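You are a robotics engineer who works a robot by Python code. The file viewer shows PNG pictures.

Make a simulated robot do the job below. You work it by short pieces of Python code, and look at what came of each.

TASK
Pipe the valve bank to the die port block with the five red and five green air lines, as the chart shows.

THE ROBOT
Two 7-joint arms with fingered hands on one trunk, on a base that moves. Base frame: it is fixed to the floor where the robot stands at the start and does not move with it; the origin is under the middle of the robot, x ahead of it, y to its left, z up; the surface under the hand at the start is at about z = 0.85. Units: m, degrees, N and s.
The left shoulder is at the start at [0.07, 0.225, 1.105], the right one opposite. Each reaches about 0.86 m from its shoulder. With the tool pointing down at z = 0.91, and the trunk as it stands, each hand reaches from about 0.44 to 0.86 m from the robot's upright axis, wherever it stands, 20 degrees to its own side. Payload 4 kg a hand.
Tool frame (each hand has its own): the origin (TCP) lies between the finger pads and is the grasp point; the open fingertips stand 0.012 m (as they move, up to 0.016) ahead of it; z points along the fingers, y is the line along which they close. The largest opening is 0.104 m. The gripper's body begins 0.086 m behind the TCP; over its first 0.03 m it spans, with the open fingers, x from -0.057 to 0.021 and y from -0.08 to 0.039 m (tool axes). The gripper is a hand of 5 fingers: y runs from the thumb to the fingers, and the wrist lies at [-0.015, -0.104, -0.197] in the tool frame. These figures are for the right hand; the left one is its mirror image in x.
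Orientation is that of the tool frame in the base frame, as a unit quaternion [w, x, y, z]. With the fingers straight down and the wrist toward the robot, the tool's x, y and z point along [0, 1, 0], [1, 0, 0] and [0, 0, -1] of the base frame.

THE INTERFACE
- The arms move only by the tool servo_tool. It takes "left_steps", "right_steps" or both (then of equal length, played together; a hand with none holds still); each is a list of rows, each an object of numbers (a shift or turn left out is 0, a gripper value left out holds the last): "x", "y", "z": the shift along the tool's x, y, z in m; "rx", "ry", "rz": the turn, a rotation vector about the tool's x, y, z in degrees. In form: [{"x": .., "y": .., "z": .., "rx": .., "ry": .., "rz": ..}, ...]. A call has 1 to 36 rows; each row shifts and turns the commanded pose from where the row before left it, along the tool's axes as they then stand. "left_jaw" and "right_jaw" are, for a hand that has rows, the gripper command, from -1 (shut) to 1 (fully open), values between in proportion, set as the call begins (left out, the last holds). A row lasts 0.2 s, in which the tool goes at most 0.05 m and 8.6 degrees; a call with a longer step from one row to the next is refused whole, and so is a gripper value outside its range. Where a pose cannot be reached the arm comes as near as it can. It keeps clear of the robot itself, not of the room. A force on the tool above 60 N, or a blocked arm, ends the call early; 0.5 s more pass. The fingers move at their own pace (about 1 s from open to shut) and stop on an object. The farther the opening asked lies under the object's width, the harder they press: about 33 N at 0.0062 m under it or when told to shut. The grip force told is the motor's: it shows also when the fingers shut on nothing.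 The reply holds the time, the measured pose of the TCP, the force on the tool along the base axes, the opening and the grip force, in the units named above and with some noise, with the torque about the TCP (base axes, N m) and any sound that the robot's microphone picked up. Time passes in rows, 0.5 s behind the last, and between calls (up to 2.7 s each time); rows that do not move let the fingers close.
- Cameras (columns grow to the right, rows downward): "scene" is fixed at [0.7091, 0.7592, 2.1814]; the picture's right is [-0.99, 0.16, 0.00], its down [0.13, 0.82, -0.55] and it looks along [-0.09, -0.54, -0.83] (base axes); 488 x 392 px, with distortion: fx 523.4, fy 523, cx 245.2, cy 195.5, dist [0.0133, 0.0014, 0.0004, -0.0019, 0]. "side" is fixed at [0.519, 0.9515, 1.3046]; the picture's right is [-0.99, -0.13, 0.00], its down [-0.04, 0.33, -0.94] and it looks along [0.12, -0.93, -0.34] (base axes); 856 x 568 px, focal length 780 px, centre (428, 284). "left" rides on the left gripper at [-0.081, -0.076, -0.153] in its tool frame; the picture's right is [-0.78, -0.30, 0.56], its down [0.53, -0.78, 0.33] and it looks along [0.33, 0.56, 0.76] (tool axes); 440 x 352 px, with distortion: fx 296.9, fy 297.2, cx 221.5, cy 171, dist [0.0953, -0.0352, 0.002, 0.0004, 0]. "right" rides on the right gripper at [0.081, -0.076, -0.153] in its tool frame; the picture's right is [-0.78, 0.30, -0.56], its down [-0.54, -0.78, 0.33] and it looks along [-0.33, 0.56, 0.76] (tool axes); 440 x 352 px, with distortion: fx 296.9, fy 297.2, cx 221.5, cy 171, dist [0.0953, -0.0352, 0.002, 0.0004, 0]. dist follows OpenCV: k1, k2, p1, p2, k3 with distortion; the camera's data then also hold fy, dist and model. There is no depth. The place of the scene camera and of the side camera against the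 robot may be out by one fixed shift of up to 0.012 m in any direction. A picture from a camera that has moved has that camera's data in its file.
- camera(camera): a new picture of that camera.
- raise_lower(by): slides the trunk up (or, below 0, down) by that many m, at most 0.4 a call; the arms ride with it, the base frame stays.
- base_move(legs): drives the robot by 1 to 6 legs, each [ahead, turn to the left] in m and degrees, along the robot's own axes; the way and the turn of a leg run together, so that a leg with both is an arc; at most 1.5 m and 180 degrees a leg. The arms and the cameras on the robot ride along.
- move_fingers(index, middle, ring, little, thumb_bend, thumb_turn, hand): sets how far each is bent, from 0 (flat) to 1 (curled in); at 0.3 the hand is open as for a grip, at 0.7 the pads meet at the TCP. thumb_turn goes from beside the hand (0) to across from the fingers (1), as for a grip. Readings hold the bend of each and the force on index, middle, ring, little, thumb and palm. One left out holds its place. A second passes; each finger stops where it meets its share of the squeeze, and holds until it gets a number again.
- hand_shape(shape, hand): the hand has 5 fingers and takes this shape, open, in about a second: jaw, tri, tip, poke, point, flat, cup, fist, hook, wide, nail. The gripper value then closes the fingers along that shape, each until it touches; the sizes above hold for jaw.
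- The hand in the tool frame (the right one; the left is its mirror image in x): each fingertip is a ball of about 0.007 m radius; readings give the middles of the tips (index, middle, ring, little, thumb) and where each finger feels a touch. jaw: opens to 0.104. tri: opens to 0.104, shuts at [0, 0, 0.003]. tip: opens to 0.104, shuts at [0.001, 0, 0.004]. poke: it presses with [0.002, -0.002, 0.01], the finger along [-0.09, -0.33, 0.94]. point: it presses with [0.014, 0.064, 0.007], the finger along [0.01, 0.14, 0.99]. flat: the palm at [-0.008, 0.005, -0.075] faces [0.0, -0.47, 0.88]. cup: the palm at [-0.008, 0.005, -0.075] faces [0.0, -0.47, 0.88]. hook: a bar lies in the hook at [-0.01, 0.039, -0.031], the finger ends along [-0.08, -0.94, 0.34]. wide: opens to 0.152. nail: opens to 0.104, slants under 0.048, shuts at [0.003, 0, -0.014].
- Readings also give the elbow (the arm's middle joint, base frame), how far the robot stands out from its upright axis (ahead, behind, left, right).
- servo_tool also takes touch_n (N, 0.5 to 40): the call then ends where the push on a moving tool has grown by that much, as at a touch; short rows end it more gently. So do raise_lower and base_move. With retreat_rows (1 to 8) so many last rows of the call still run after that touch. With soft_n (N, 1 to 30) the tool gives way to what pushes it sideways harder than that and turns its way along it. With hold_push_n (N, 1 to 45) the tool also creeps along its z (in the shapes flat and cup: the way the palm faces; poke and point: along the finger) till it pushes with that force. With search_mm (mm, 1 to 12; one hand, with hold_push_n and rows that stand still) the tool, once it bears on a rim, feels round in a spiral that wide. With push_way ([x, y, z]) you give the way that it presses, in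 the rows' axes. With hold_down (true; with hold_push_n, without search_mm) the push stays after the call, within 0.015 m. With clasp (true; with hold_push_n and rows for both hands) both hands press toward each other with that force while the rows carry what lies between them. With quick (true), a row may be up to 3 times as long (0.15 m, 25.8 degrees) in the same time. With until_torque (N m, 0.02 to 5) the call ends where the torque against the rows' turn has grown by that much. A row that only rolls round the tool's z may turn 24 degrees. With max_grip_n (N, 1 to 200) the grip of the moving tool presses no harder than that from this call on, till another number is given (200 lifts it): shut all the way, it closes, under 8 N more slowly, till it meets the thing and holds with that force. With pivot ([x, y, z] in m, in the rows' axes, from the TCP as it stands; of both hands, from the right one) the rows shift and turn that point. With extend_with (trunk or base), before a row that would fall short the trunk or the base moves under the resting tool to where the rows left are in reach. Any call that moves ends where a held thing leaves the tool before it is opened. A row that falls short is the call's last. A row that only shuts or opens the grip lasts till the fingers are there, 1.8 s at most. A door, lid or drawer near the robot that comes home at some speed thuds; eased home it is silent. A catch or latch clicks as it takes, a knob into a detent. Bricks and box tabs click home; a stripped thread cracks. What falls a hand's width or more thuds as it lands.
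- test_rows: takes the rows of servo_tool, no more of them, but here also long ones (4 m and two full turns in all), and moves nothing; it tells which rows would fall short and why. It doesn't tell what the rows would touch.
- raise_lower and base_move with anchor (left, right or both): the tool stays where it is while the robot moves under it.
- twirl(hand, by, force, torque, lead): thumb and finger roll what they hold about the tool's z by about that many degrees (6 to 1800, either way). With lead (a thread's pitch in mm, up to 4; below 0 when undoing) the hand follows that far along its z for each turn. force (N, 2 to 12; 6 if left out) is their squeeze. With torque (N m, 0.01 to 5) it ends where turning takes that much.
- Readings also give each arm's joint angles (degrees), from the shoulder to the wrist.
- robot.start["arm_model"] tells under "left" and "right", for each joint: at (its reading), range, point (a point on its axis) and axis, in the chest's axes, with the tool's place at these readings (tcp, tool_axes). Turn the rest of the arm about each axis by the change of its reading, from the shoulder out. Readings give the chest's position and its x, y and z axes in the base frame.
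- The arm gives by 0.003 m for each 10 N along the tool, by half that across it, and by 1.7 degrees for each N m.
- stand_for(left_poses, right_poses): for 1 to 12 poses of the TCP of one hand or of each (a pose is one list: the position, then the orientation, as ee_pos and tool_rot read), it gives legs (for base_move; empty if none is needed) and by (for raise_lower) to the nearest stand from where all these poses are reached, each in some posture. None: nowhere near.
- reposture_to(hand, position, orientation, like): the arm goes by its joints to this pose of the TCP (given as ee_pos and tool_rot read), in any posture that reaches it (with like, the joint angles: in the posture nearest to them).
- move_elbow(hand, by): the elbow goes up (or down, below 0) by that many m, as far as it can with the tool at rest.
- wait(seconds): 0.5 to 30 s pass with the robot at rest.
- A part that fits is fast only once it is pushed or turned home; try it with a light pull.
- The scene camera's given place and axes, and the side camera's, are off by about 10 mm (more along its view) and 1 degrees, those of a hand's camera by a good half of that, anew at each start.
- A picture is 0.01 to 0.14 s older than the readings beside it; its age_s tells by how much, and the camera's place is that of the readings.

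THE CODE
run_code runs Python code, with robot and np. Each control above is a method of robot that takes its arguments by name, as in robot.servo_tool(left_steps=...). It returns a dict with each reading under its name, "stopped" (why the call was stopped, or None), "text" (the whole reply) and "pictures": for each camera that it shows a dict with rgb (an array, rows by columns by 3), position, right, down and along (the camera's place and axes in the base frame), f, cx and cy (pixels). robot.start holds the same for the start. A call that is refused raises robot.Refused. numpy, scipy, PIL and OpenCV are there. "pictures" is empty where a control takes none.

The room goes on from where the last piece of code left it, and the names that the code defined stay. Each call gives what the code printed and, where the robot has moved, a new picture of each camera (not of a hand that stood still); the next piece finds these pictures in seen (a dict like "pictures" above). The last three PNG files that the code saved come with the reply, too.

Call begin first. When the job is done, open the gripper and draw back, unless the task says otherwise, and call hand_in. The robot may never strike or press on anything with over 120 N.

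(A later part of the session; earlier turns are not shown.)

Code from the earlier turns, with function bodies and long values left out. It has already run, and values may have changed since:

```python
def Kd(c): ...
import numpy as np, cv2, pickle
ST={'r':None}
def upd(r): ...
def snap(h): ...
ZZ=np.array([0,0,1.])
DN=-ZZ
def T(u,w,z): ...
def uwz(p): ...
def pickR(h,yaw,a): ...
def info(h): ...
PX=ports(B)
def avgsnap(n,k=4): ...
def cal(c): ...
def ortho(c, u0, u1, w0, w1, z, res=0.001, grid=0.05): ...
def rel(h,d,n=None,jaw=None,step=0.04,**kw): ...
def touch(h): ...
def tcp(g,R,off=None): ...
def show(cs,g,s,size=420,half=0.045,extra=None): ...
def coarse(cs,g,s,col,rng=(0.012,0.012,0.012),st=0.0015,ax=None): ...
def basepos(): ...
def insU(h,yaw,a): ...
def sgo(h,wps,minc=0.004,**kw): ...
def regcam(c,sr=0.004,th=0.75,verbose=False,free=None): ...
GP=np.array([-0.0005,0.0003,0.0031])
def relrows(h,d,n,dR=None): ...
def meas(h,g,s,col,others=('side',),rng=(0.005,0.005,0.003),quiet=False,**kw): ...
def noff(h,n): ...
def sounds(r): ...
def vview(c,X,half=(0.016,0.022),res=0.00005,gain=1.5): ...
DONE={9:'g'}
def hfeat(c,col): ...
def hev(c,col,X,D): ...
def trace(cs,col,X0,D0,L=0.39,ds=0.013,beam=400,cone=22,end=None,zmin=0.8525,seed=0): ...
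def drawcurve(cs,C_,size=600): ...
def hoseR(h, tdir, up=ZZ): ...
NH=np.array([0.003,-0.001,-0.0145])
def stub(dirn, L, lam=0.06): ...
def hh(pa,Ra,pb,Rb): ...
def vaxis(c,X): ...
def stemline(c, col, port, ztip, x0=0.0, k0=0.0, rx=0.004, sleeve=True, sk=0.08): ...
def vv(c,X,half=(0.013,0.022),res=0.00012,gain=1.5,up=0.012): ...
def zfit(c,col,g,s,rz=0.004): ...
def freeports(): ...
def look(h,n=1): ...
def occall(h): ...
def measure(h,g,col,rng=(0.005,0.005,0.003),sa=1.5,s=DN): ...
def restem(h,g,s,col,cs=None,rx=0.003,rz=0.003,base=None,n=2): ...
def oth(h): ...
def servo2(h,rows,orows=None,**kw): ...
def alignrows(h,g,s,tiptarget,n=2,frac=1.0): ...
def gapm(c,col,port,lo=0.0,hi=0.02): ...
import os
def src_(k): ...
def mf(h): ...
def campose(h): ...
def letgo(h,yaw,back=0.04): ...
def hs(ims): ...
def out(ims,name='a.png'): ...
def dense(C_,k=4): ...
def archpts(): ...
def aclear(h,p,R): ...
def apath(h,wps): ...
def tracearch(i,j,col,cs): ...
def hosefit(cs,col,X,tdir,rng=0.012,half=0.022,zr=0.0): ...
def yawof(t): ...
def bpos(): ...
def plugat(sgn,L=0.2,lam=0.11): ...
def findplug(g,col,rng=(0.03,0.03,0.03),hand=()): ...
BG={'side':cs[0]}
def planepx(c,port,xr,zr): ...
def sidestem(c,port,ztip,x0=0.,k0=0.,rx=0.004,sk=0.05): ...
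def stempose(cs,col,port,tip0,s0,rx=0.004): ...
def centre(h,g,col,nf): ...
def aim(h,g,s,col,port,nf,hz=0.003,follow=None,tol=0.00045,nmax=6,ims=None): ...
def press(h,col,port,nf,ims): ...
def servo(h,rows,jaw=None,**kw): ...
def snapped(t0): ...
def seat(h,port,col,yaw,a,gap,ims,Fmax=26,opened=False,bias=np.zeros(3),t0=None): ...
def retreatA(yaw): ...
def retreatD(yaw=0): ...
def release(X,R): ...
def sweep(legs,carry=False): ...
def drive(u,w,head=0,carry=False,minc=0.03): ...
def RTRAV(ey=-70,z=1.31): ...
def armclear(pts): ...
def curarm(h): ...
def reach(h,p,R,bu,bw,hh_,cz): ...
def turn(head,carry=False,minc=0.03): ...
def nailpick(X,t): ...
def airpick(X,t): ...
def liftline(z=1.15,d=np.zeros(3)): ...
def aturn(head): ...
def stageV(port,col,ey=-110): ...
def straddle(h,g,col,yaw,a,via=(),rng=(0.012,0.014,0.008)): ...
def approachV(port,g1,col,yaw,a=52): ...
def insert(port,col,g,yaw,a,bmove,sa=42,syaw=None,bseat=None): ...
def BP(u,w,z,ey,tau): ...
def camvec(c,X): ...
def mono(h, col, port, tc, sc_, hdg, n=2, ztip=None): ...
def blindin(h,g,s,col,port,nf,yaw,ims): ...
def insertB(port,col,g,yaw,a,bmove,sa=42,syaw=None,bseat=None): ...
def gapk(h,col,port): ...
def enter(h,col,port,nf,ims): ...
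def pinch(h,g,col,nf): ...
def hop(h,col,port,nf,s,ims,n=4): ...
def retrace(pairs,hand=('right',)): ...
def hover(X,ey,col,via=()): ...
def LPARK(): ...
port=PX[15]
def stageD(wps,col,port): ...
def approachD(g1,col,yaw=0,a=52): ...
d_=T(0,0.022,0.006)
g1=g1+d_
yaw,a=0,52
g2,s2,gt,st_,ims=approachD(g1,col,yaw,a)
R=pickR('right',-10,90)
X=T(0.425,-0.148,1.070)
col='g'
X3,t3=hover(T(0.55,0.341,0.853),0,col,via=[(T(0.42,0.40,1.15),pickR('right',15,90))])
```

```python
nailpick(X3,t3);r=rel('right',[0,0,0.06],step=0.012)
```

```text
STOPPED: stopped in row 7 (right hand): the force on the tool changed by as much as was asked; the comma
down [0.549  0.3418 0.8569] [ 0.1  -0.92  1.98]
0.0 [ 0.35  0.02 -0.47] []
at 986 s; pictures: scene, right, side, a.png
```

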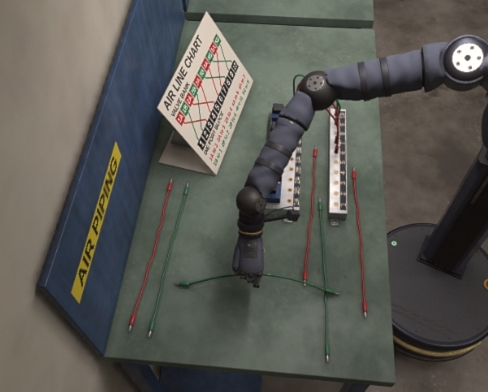

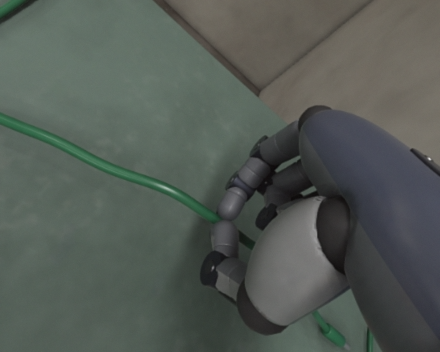

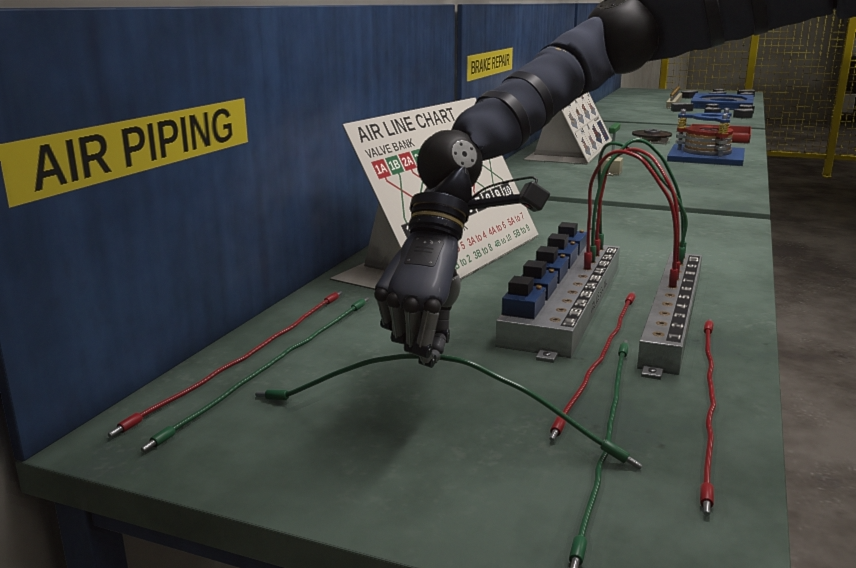

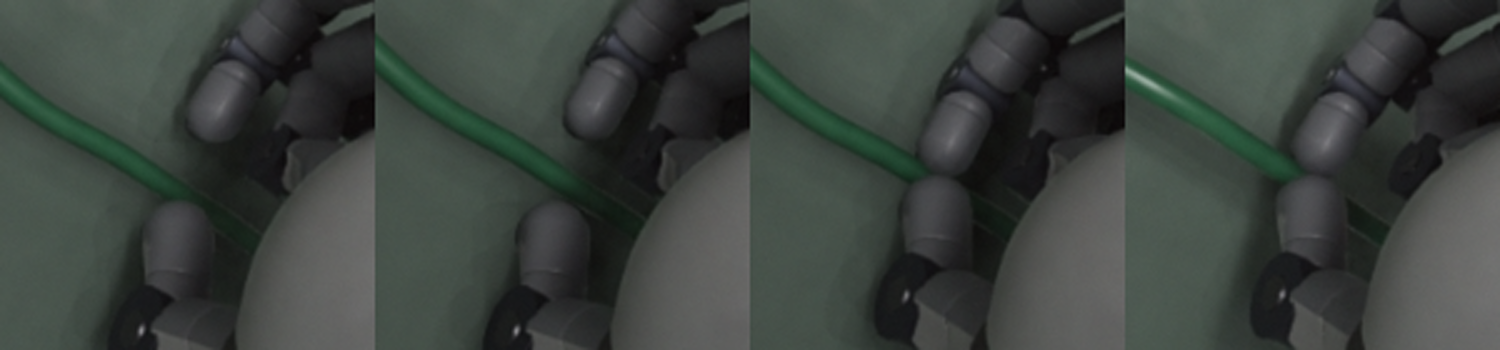

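```python
r=rel('right',[0,0,1.16-bpos()[2]],step=0.014)
R=pickR('right',-60,90);sgo('right',[(tcp(T(0.52,0.17,1.17),R,NH),R)],step=0.012,astep=3)
aturn(0);sgo('left',[LPARK()]);port=PX[5];g1,s1=stageV(port,col);info('right')
```

```text
aturn (array([-0.1209,  0.0014]), -0.07880190240740603) None [] [0.5202 0.167  1.1687] 0.216
(0.172, 'lpip', array([ 0.449, -0.149,  1.078]))
1 [0.5746 0.2261 1.0609] [0.5461 0.2296 1.0339] 0.77 [ 0.0318  0.1675 -0.1191] chord 0.200
-1 [ 0.4743 -0.0468  0.9758] [ 0.4593 -0.0508  0.9938] 0.39 [-0.055  -0.1129 -0.1591] chord 0.192
right uwz [0.5164 0.0648 1.1385] q [80.7, 12.7, -82.9, 85.5, 41.3, -75.0, 104.1] elb [ 0.2677 -0.2801  1.293 ] F [-0.6, 0.0, 0.8] w 0.0 ff [0.0, 0.0, 0.0, 0.0, 0.1, 0.0] chest [-0.1207  0.0007  1.3418]
at 1016 s; pictures: scene, right, left, side, a.png
```

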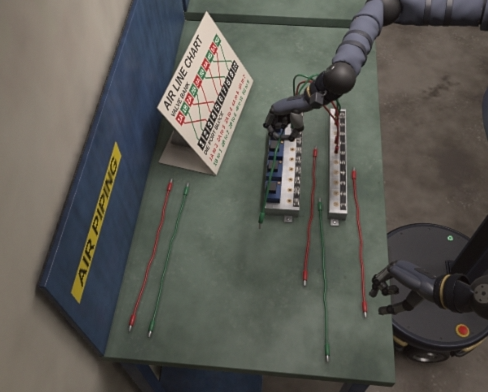

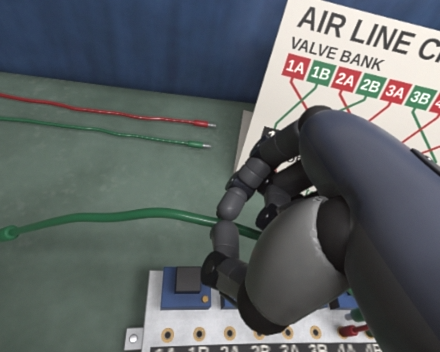

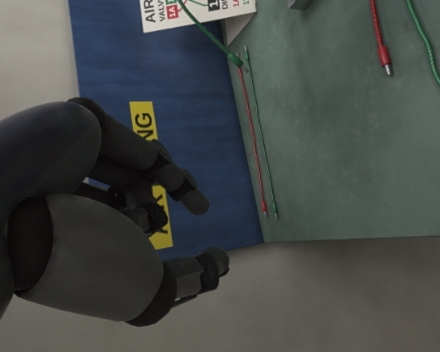

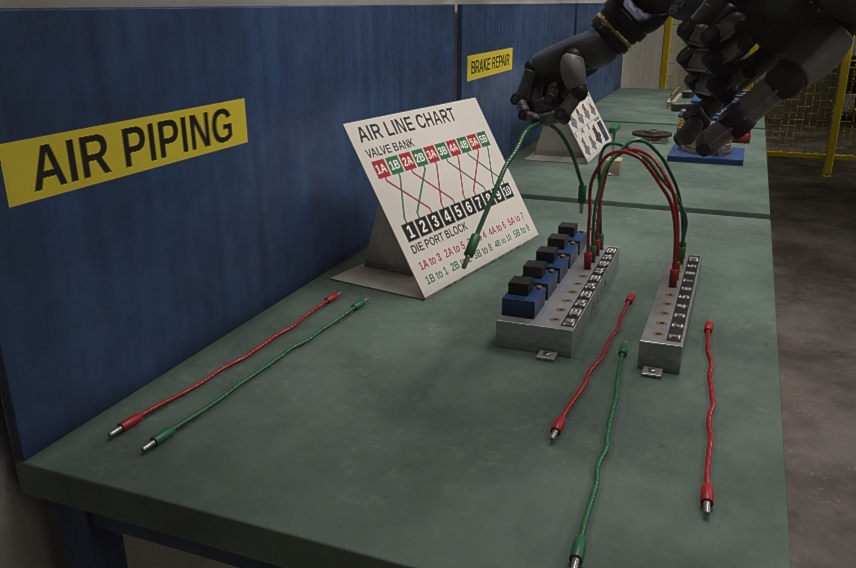

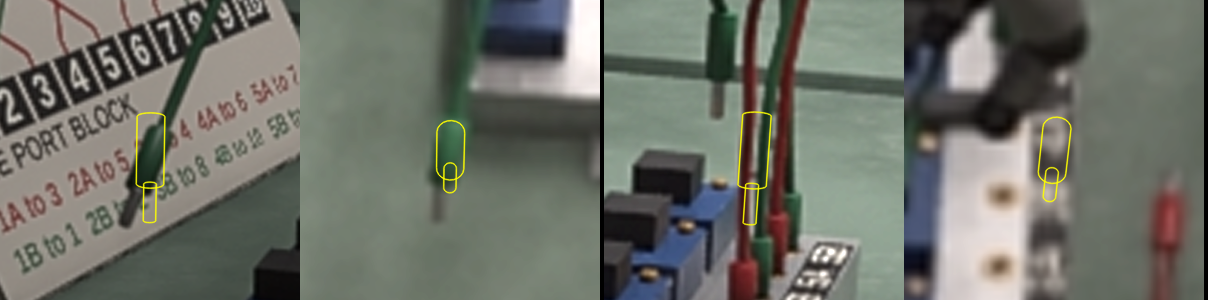

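```python
ims=[]
for i in range(2):
    upd(robot.wait(seconds=2));d=cal(avgsnap('side',2));ims.append(cv2.resize(d['rgb'][90:290,440:640],None,fx=3,fy=3,interpolation=cv2.INTER_CUBIC))
b=cal(snap('right'));ims.append(cv2.resize(b['rgb'][150:350,0:300],None,fx=3,fy=3,interpolation=cv2.INTER_CUBIC));out(ims)
g1,s1,cs=findplug(T(0.475,-0.07,1.025),col,(0.025,0.04,0.025));print(uwz(g1),s1,uwz(g1-bpos()),np.linalg.norm(g1+ZZ*0.014-bpos()));out([show(cs,g1,DN,400,0.06)],'b.png')
```

```text
[ 0.485  -0.106   1.0305] 0.5109871486201882 [-0.0293 -0.168  -0.1224] 0.20211389716037684
at 1020 s; pictures: scene, side, b.png
```

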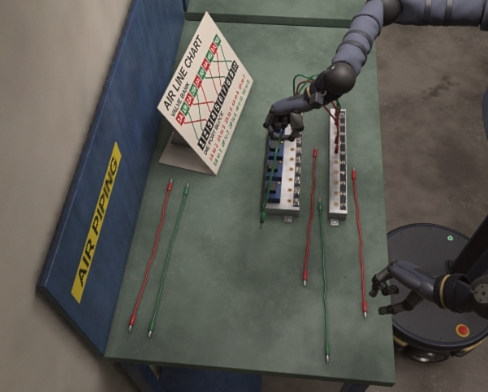

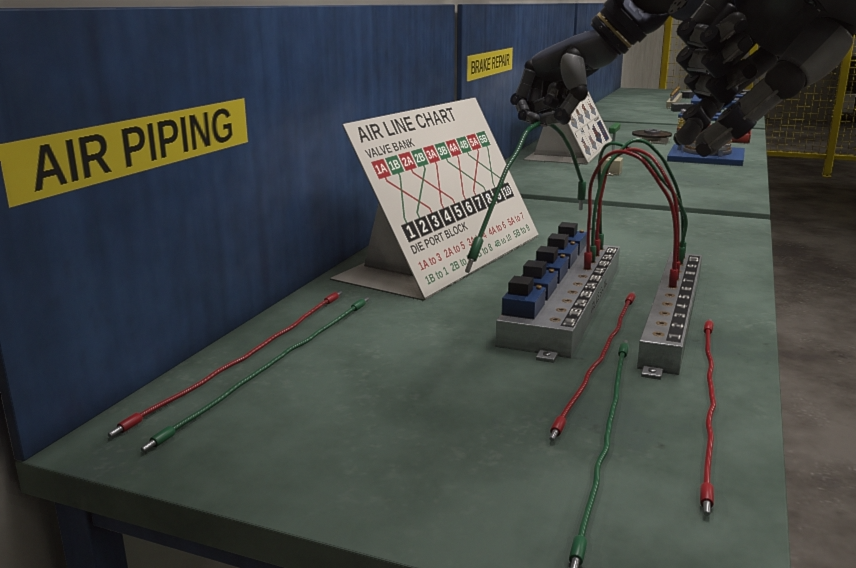

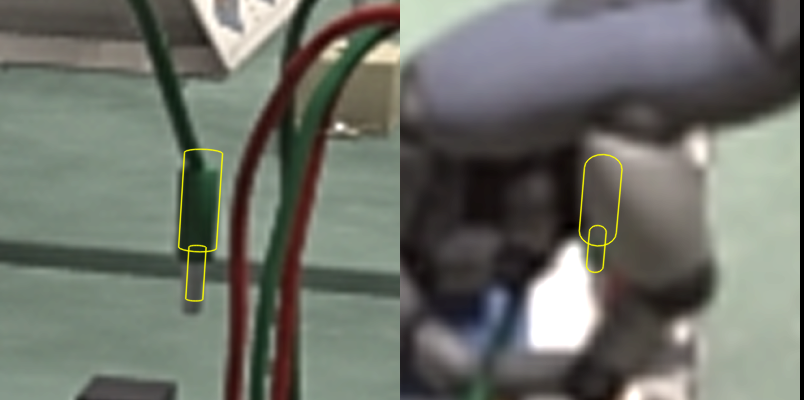

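```python
d=cal(avgsnap('side',2));b=cal(snap('right'));l=cal(snap('left'))
out([cv2.resize(d['rgb'][90:290,440:640],None,fx=3,fy=3,interpolation=cv2.INTER_CUBIC),cv2.resize(b['rgb'][150:350,0:300],None,fx=3,fy=3,interpolation=cv2.INTER_CUBIC)],'d.png')
out([np.clip(cv2.resize(l['rgb'][0:140,140:300],None,fx=4,fy=4,interpolation=cv2.INTER_CUBIC)*1.6,0,255).astype(np.uint8)],'e.png')
touch('right');print(ST['r']['right_grip_width'],ST['r']['right_finger_force'])
```

```text
tips [0.0042, 0.0048, -0.0134] [0.0023, -0.0097, -0.0148] touch None ff [0.1, 0.0, 0.1, 0.0, 0.1, 0.0] F [-0.15, -0.1, -0.5] Tq [0.03, 0.02, 0.0]
0.0 8.0
at 1020 s; pictures: d.png, e.png
```

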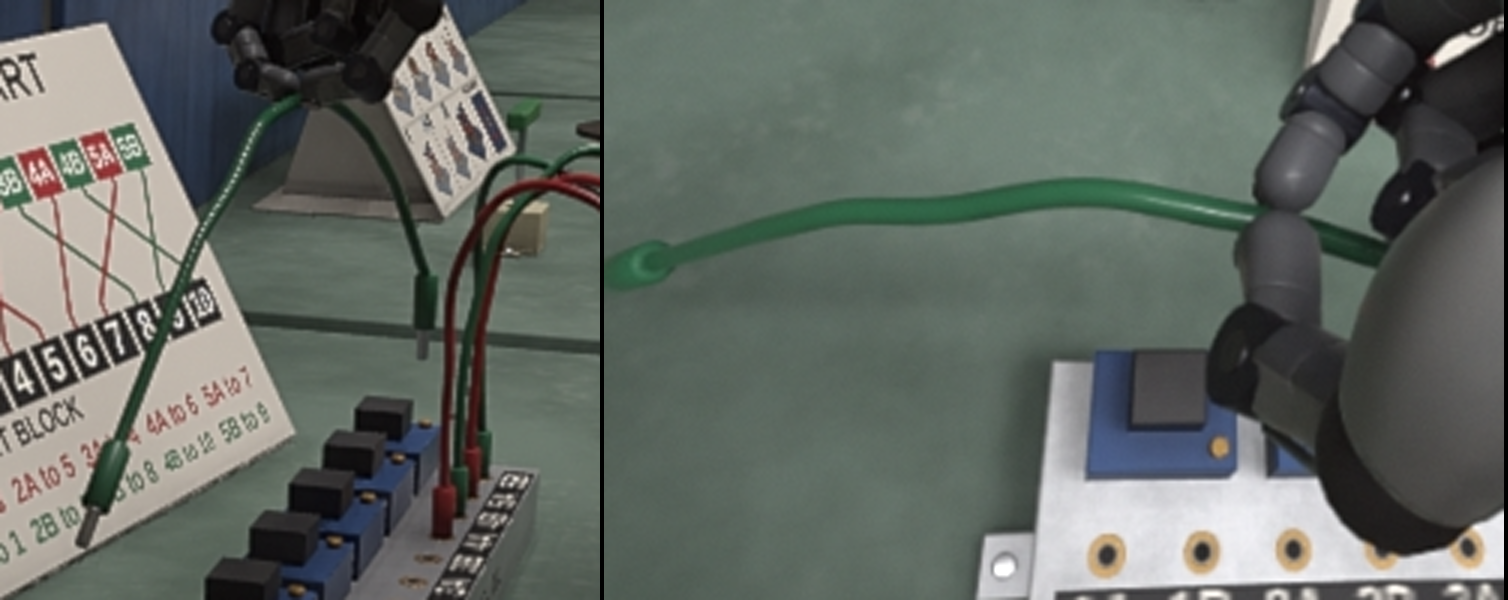

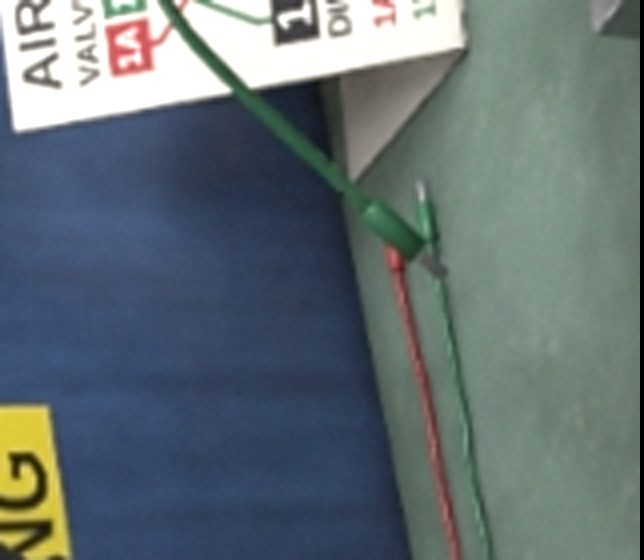

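```python
X=bpos();wps=[BP(*uwz(X+T(0,0.01,0)),-118,40)];sgo('right',wps,step=0.01,astep=3);upd(robot.wait(seconds=2.5));info('right')
g1,s1,cs=findplug(bpos()+T(-0.04,-0.12,-0.165),col,(0.025,0.04,0.03));print(uwz(g1),s1,uwz(g1-bpos()),np.linalg.norm(g1+ZZ*0.014-bpos()));out([show(cs,g1,DN,400,0.06)],'b.png')
```

```text
right uwz [0.5188 0.0761 1.1405] q [74.2, 14.8, -80.5, 91.4, 27.5, -71.6, 121.7] elb [ 0.2613 -0.2881  1.2585] F [1.4, 0.1, -1.0] w 0.0 ff [0.1, 0.0, 0.0, 0.0, 0.0, 0.1] chest [-0.121   0.0012  1.3438]
[ 0.4722 -0.0837  1.0195] 0.3988983519375324 [-0.0425 -0.154  -0.134 ] 0.19980553045398922
at 1025 s; pictures: scene, right, side, b.png
```

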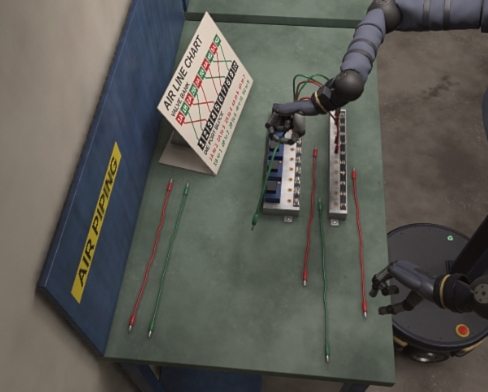

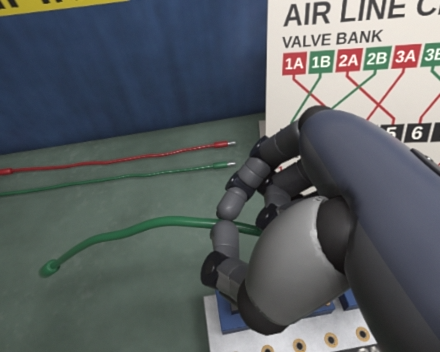

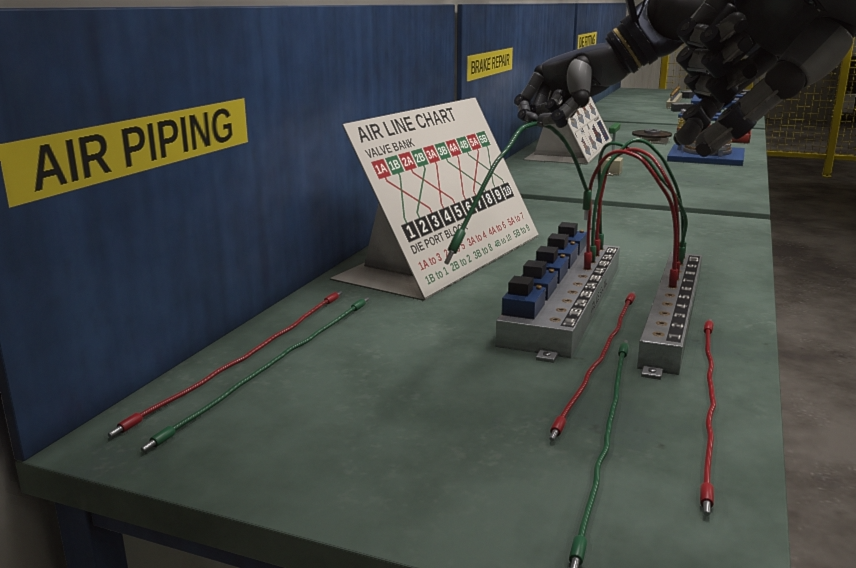

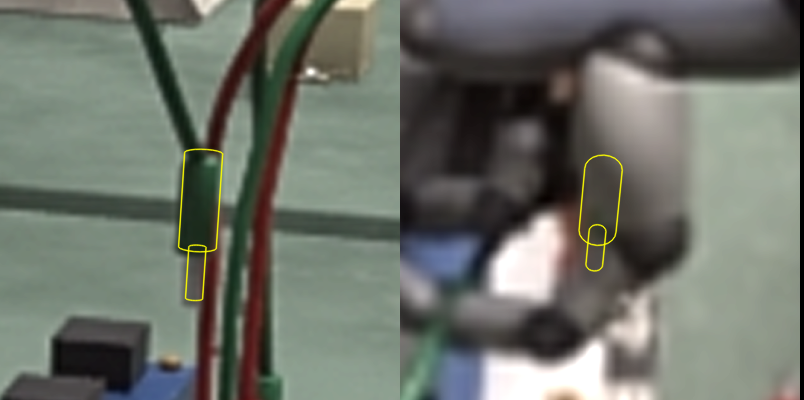

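```python
sgo('right',[BP(0.53,0.15,1.17,-80,0)],step=0.012,astep=3);aturn(62)
sgo('right',[BP(0.62,0.28,1.10,-90,0)],step=0.012,astep=3);upd(robot.wait(seconds=2));ims=[snap('side')['rgb'][150:500,220:560]]
for z in(1.0,0.96,0.92):
    rel('right',[0,0,z-bpos()[2]],step=0.008,touch_n=3);ims.append(snap('side')['rgb'][150:500,220:560]);print(uwz(bpos()),mf('right'))
out([cv2.resize(i,None,fx=1.3,fy=1.3) for i in ims],'d.png')
```

```text
aturn (array([-0.123 , -0.0002]), 60.32119809759259) None [] [0.5345 0.1334 1.1685] 0.207
[0.6176 0.279  1.0019] [ 0.3 -0.6 -0.5]
[0.6181 0.28   0.9587] [ 0.1 -0.6  0.6]
[0.6181 0.2793 0.9205] [ 0.6 -0.3 -0.7]
at 1054 s; pictures: scene, right, left, side, d.png
```

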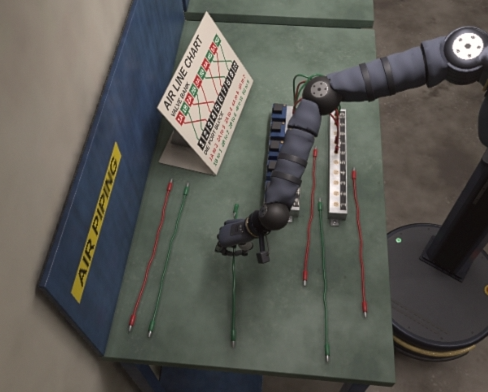

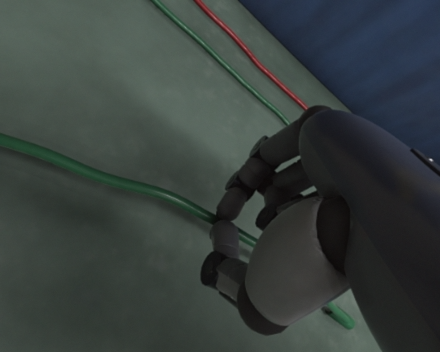

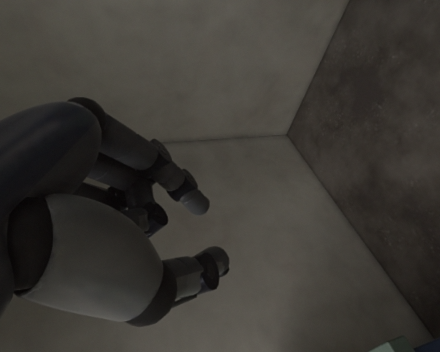

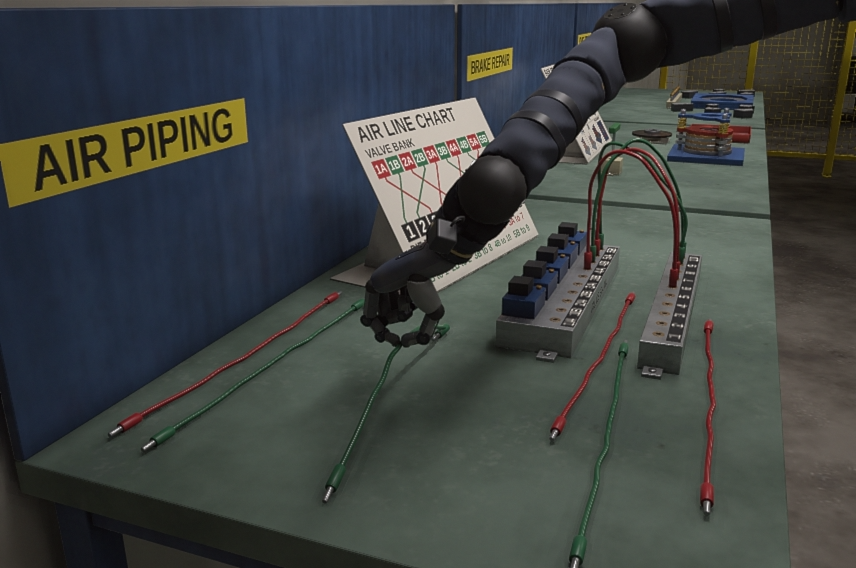

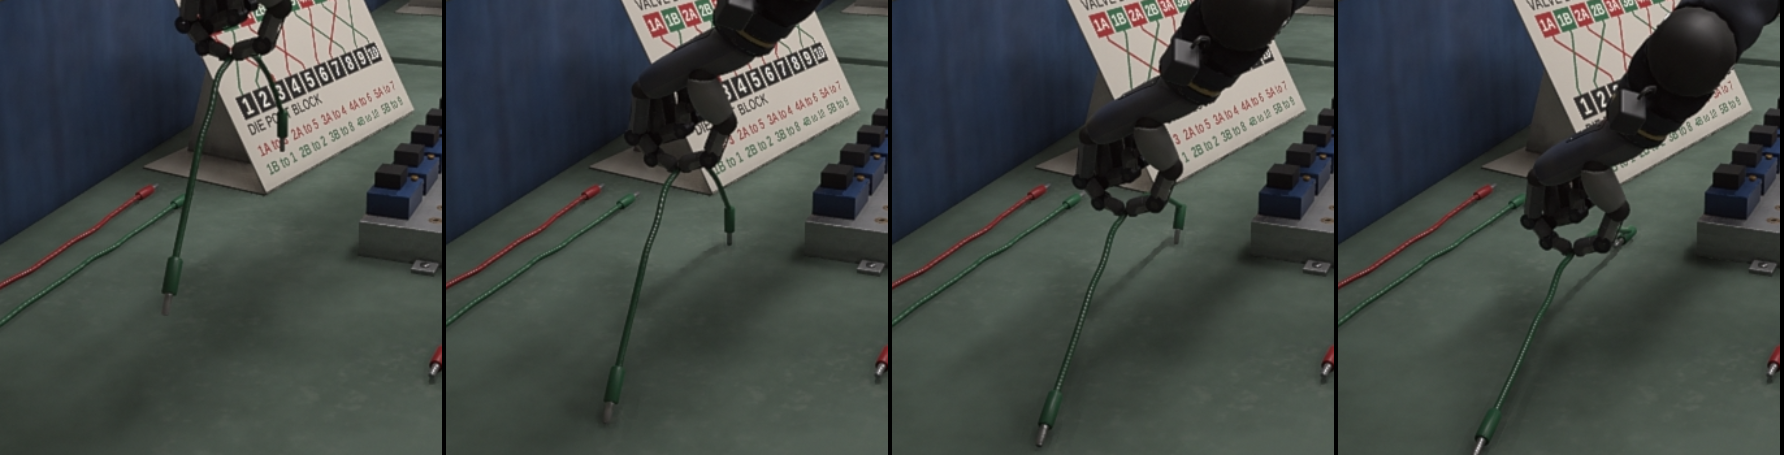

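```python
rel('right',[0,0,0.862-bpos()[2]],step=0.008,touch_n=3);Xp=bpos();print(uwz(Xp),mf('right'))
r=servo('right',[{}]*4,jaw=-0.55,max_grip_n=200);rel('right',[0,0,0.045],step=0.012);upd(robot.wait(seconds=1.5));print(sounds(ST['r']))
sc=cal(avgsnap('scene'));d=cal(avgsnap('side',2));b=cal(snap('right'))
out([ortho(sc,0.5,0.75,0.0,0.56,0.853,res=0.0005)],'d.png');out([ortho(b,0.55,0.70,0.05,0.45,0.853,res=0.0004)],'e.png')
```

```text
[0.6191 0.2799 0.8622] [ 0.4 -0.5 -0.3]
[]
at 1062 s; pictures: scene, right, side, d.png, e.png
```

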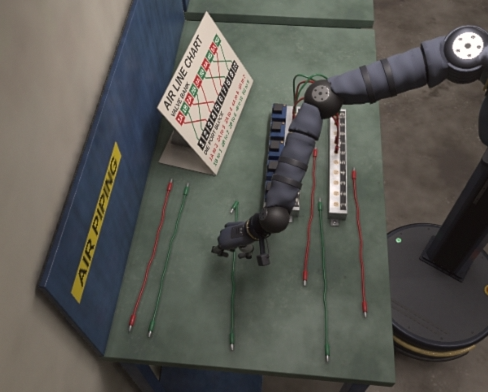

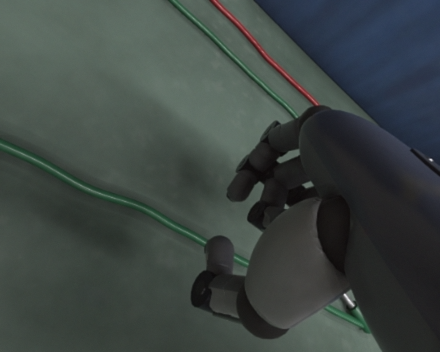

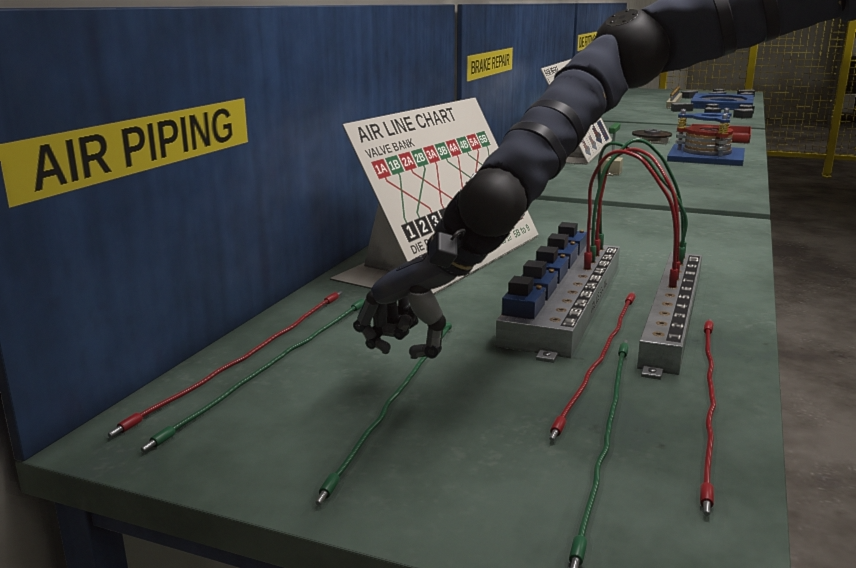

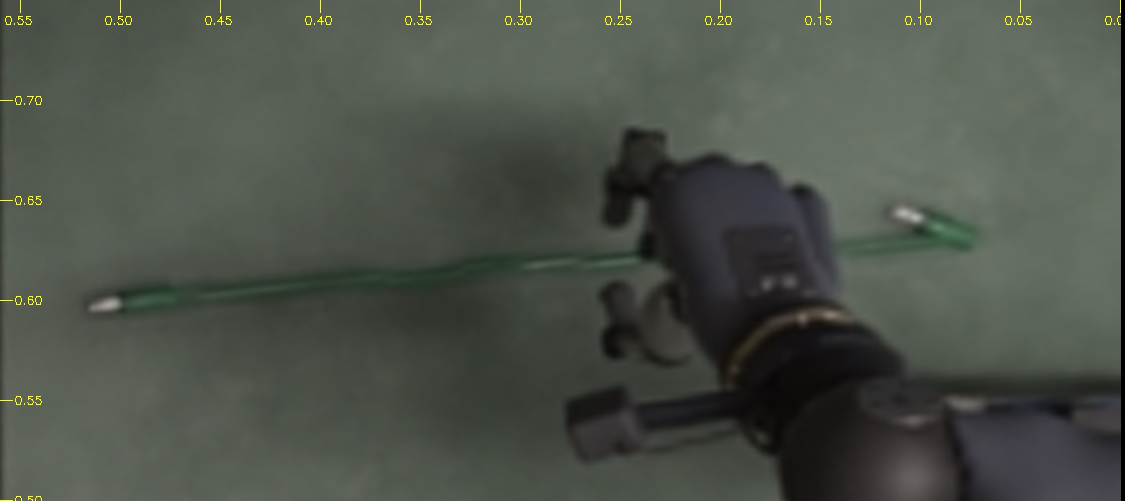

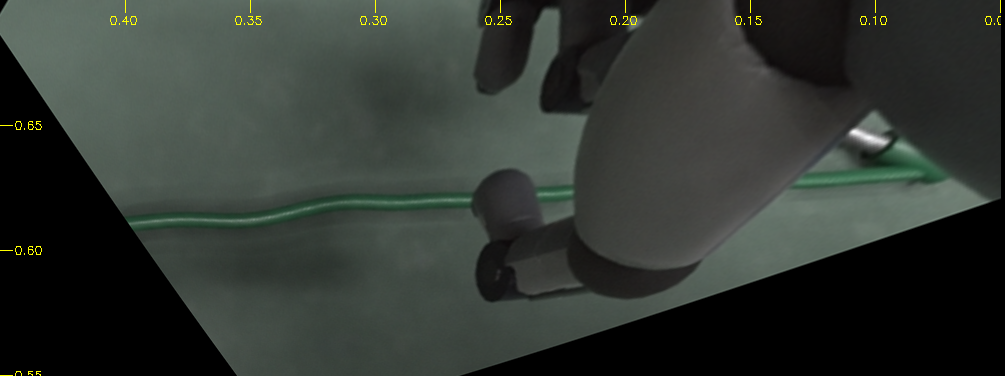

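```python
X3,t3=hover(T(0.621,0.262,0.853),-87,col);nailpick(X3,t3)
r=rel('right',[0,0,1.12-bpos()[2]],step=0.012);upd(robot.wait(seconds=2));ims=[snap('side')['rgb'][80:430,220:560]]
sgo('right',[BP(0.61,0.262,1.14,-95,20)],step=0.012,astep=3);upd(robot.wait(seconds=2));ims.append(snap('side')['rgb'][80:430,220:560])
out([cv2.resize(i,None,fx=1.5,fy=1.5) for i in ims],'d.png')
```

```text
(0.341, 'wrist', array([ 0.408, -0.136,  1.073]))
arm clearance 0.149
both [0.6195 0.2619 0.854 ] -87.0 0.54 | flat [0.6201 0.262  0.853 ] -87.0 0.49
STOPPED: stopped in row 7 (right hand): the force on the tool changed by as much as was asked; the comma
down [0.6186 0.2617 0.8577] [-0.25  0.15  2.36]
0.0 [0.23 0.13 0.  ] []
at 1084 s; pictures: scene, right, side, a.png, d.png
```

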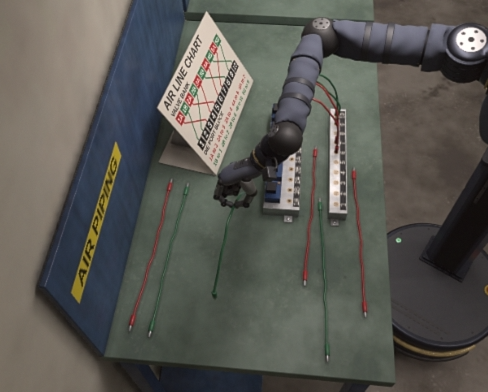

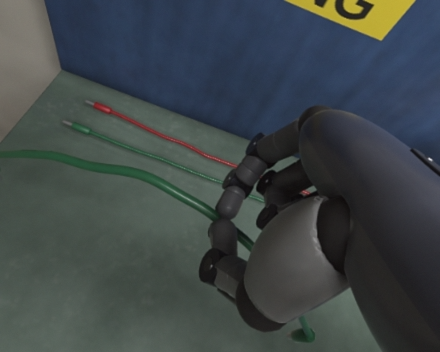

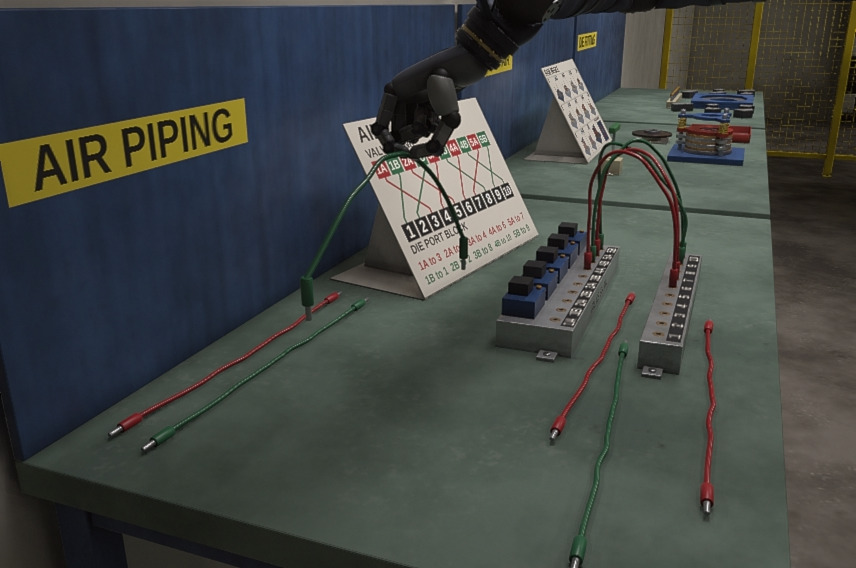

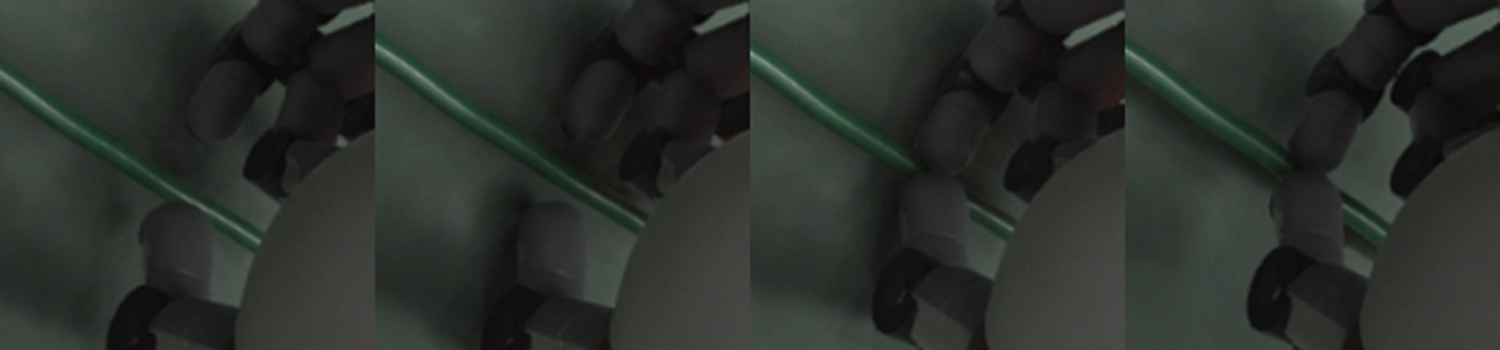

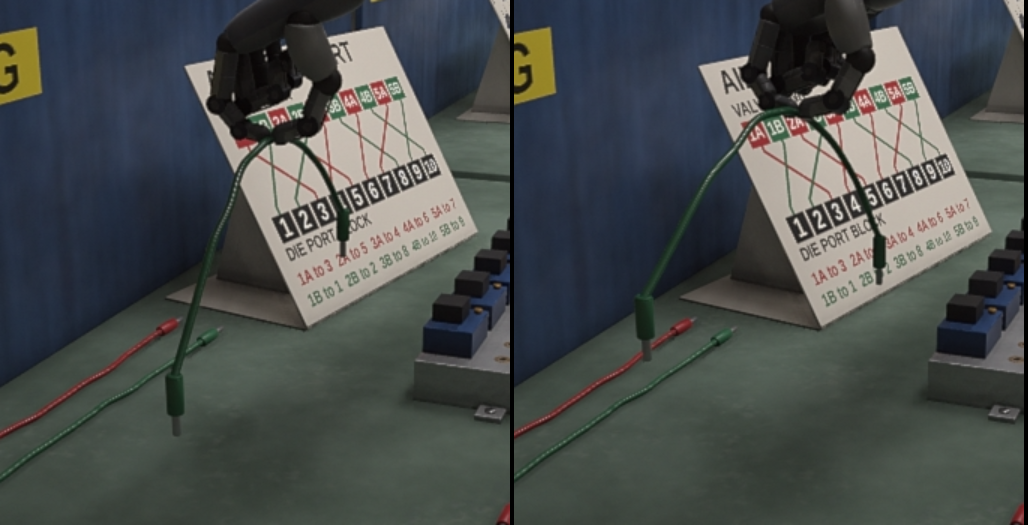

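```python
def stageV(port,col,ey=-110,L1=0.205,L2=0.205):
    BG['side']=cal(avgsnap('side',4))
    R=pickR('right',ey,115);X=port+T(0,0.06,0.10)-stub(-R[:,0],L1,0.118)
    wps=[(tcp(X+T(0,0.04,0.015),R,NH),R),(tcp(X,R,NH),R)];print(apath('right',wps))
    sgo('right',wps,step=0.012,astep=3);upd(robot.wait(seconds=2.5));ims=[]
    for sgn in(1,-1):
        g0=plugat(sgn,L1 if sgn<0 else L2,0.118);g1,s1,cs=findplug(g0,col,(0.035,0.035,0.03));print(sgn,uwz(g0),uwz(g1),round(s1,2),uwz(g1-bpos()),'chord %.3f'%np.linalg.norm(g1+ZZ*0.014-bpos()));ims.append(show(cs,g1,DN,300,0.06))
    out(ims,'d.png');return g1,s1
sgo('right',[BP(0.53,0.19,1.17,-75,5)],step=0.012,astep=3);aturn(0)
port=PX[5];g1,s1=stageV(port,col,L1=0.195,L2=0.215)
```

```text
aturn (array([-0.1192,  0.0028]), 0.021198097592593612) None [] [0.5281 0.1909 1.1694] 0.227
(0.165, 'lmcp', array([ 0.44 , -0.146,  1.081]))
1 [0.5744 0.2264 1.04  ] [0.5944 0.2334 1.058 ] 1.08 [ 0.0807  0.1743 -0.0858] chord 0.205
-1 [ 0.4747 -0.0483  0.977 ] [ 0.4622 -0.0623  0.9865] 0.53 [-0.0515 -0.1215 -0.1572] chord 0.195
at 1104 s; pictures: scene, right, left, side, d.png
```

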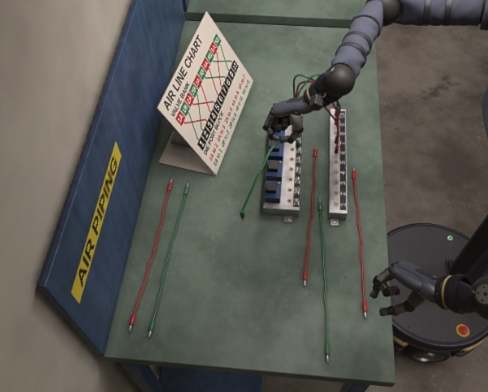

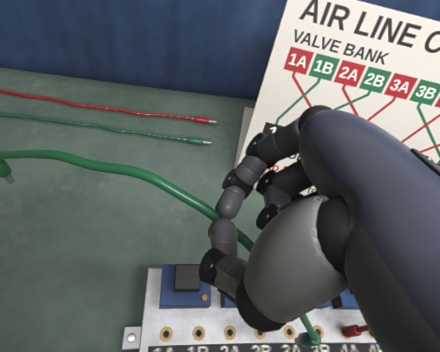

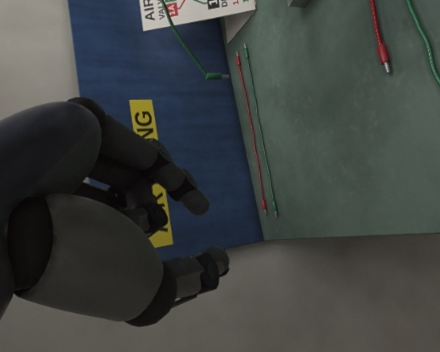

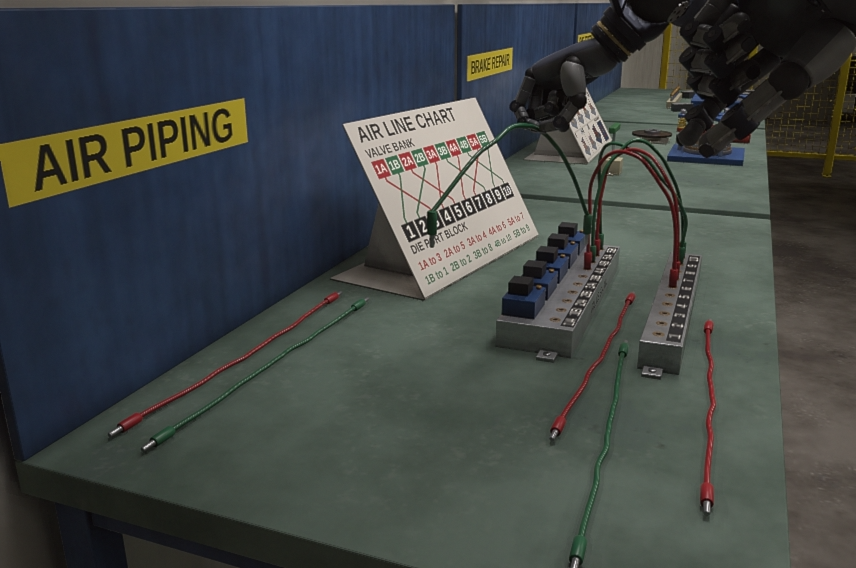

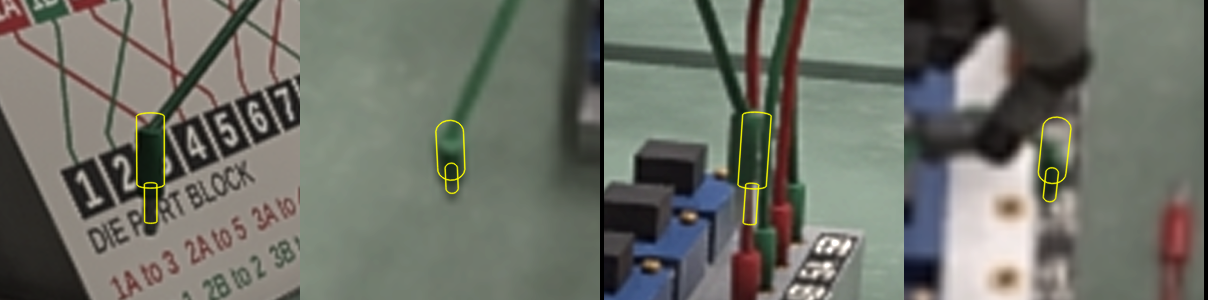

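```python
def refine(g,col):
    cs=[cal(avgsnap('side',2)),regcam(cal(snap('right')),free=freeports())];g1,s1=coarse(cs,g,DN,col,(0.008,0.014,0.006),st=0.001);print('refined',uwz(g1),round(s1,2));return g1,show(cs,g1,DN,300,0.04)
g1,im0=refine(g1,col);yaw,a=-26,51
g2,s2,gt,st_,ims=approachV(port,g1,col,yaw,a);out([im0]+ims,'c.png')
ok,gap=insert(port,col,g2,yaw,a,lambda e:e+T(-0.003,-0.012,-0.008),syaw=-29)
```

```text
refined [ 0.4642 -0.0483  0.9885] 0.51
  arch clearance (0.022, 'rpip', array([ 0.479, -0.153,  0.977]))
  t 1113.8 sleeve [ 0.4771 -0.1007  0.9421] [-0.0287  0.059 ] tool [0.0207 0.0193 0.0387] 0.43 [131, 48] 0.83
  restem [ 0.4764 -0.0997  0.943 ] [(1.05, -0.04, 3.546), (-0.1, -0.01, 0.064)]
  t 1117.1 sleeve [ 0.4764 -0.0995  0.9428] [0.0058 0.0338] n,y,s: 0.0014 0.0014 0.0006 [(0.9, -0.03, 3.393), (0.4, -0.01, 0.058)]
  t 1117.6 sleeve [ 0.4766 -0.0998  0.9427] [0.0056 0.0338] n,y,s: 0.0002 -0.0006 0.0003 [(0.75, -0.03, 3.437), (0.5, -0.01, 0.056)]
  pinched t 1119.8 [3.5, 0.0, 0.0, 0.0, 3.6, 0.0] 0.0101 noff -0.0003 [ 0.4763 -0.1007  0.943 ] [0.0075 0.0451] [(0.25, -0.04, 2.452), (0.0, -0.01, 0.063)] goff 0.0002
  t 1121.1 tip [-0.29  1.06  3.58] s [0.036 0.03 ] noff -0.0005 [(0.45, -0.05, 2.532), (-0.1, -0.04, 0.036)]
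  t 1123.8 tip [ 0.35 -2.16  2.86] s [ 0.082 -0.055] noff -0.0005 [(-1.11, -0.02, 2.551), (-0.03, -0.09, 0.05)]
  t 1124.7 tip [ 0.24 -0.23  1.37] s [-0.011  0.004] noff -0.0006 [(0.04, 0.01, 2.941), (0.2, 0.01, 0.047)]
  clear (0.0247, 'vb', 'ipip') (0.01, 'lpip', array([ 0.479, -0.153,  0.977]))
STOPPED: stopped in row 7 (left hand): the force on the tool changed by as much as was asked; the comman
  enter t 1127.0 gap 0.0124 est 0.0116 [ 0.  -0.5  1.8] -0.0004
  press 1129.2 gap 0.0117 [-0.52 -0.85  4.46] [11.5, 0.1, 0.0, 0.0, 10.7, 0.0] 0.0006 []
  press 1129.9 gap 0.0112 [-0.85 -0.08  7.26] [11.6, 0.0, 0.1, 0.1, 11.4, 0.0] 0.0 []
Traceback (most recent call last):
  File "code149", line 5, in <module>
    ok,gap=insert(port,col,g2,yaw,a,lambda e:e+T(-0.003,-0.012,-0.008),syaw=-29)
           ~~~~~~^^^^^^^^^^^^^^^^^^^^^^^^^^^^^^^^^^^^^^^^^^^^^^^^^^^^^^^^^^^^^^^
RuntimeError: not pressed
at 1130 s; pictures: scene, right, left, side, c.png, b.png
```

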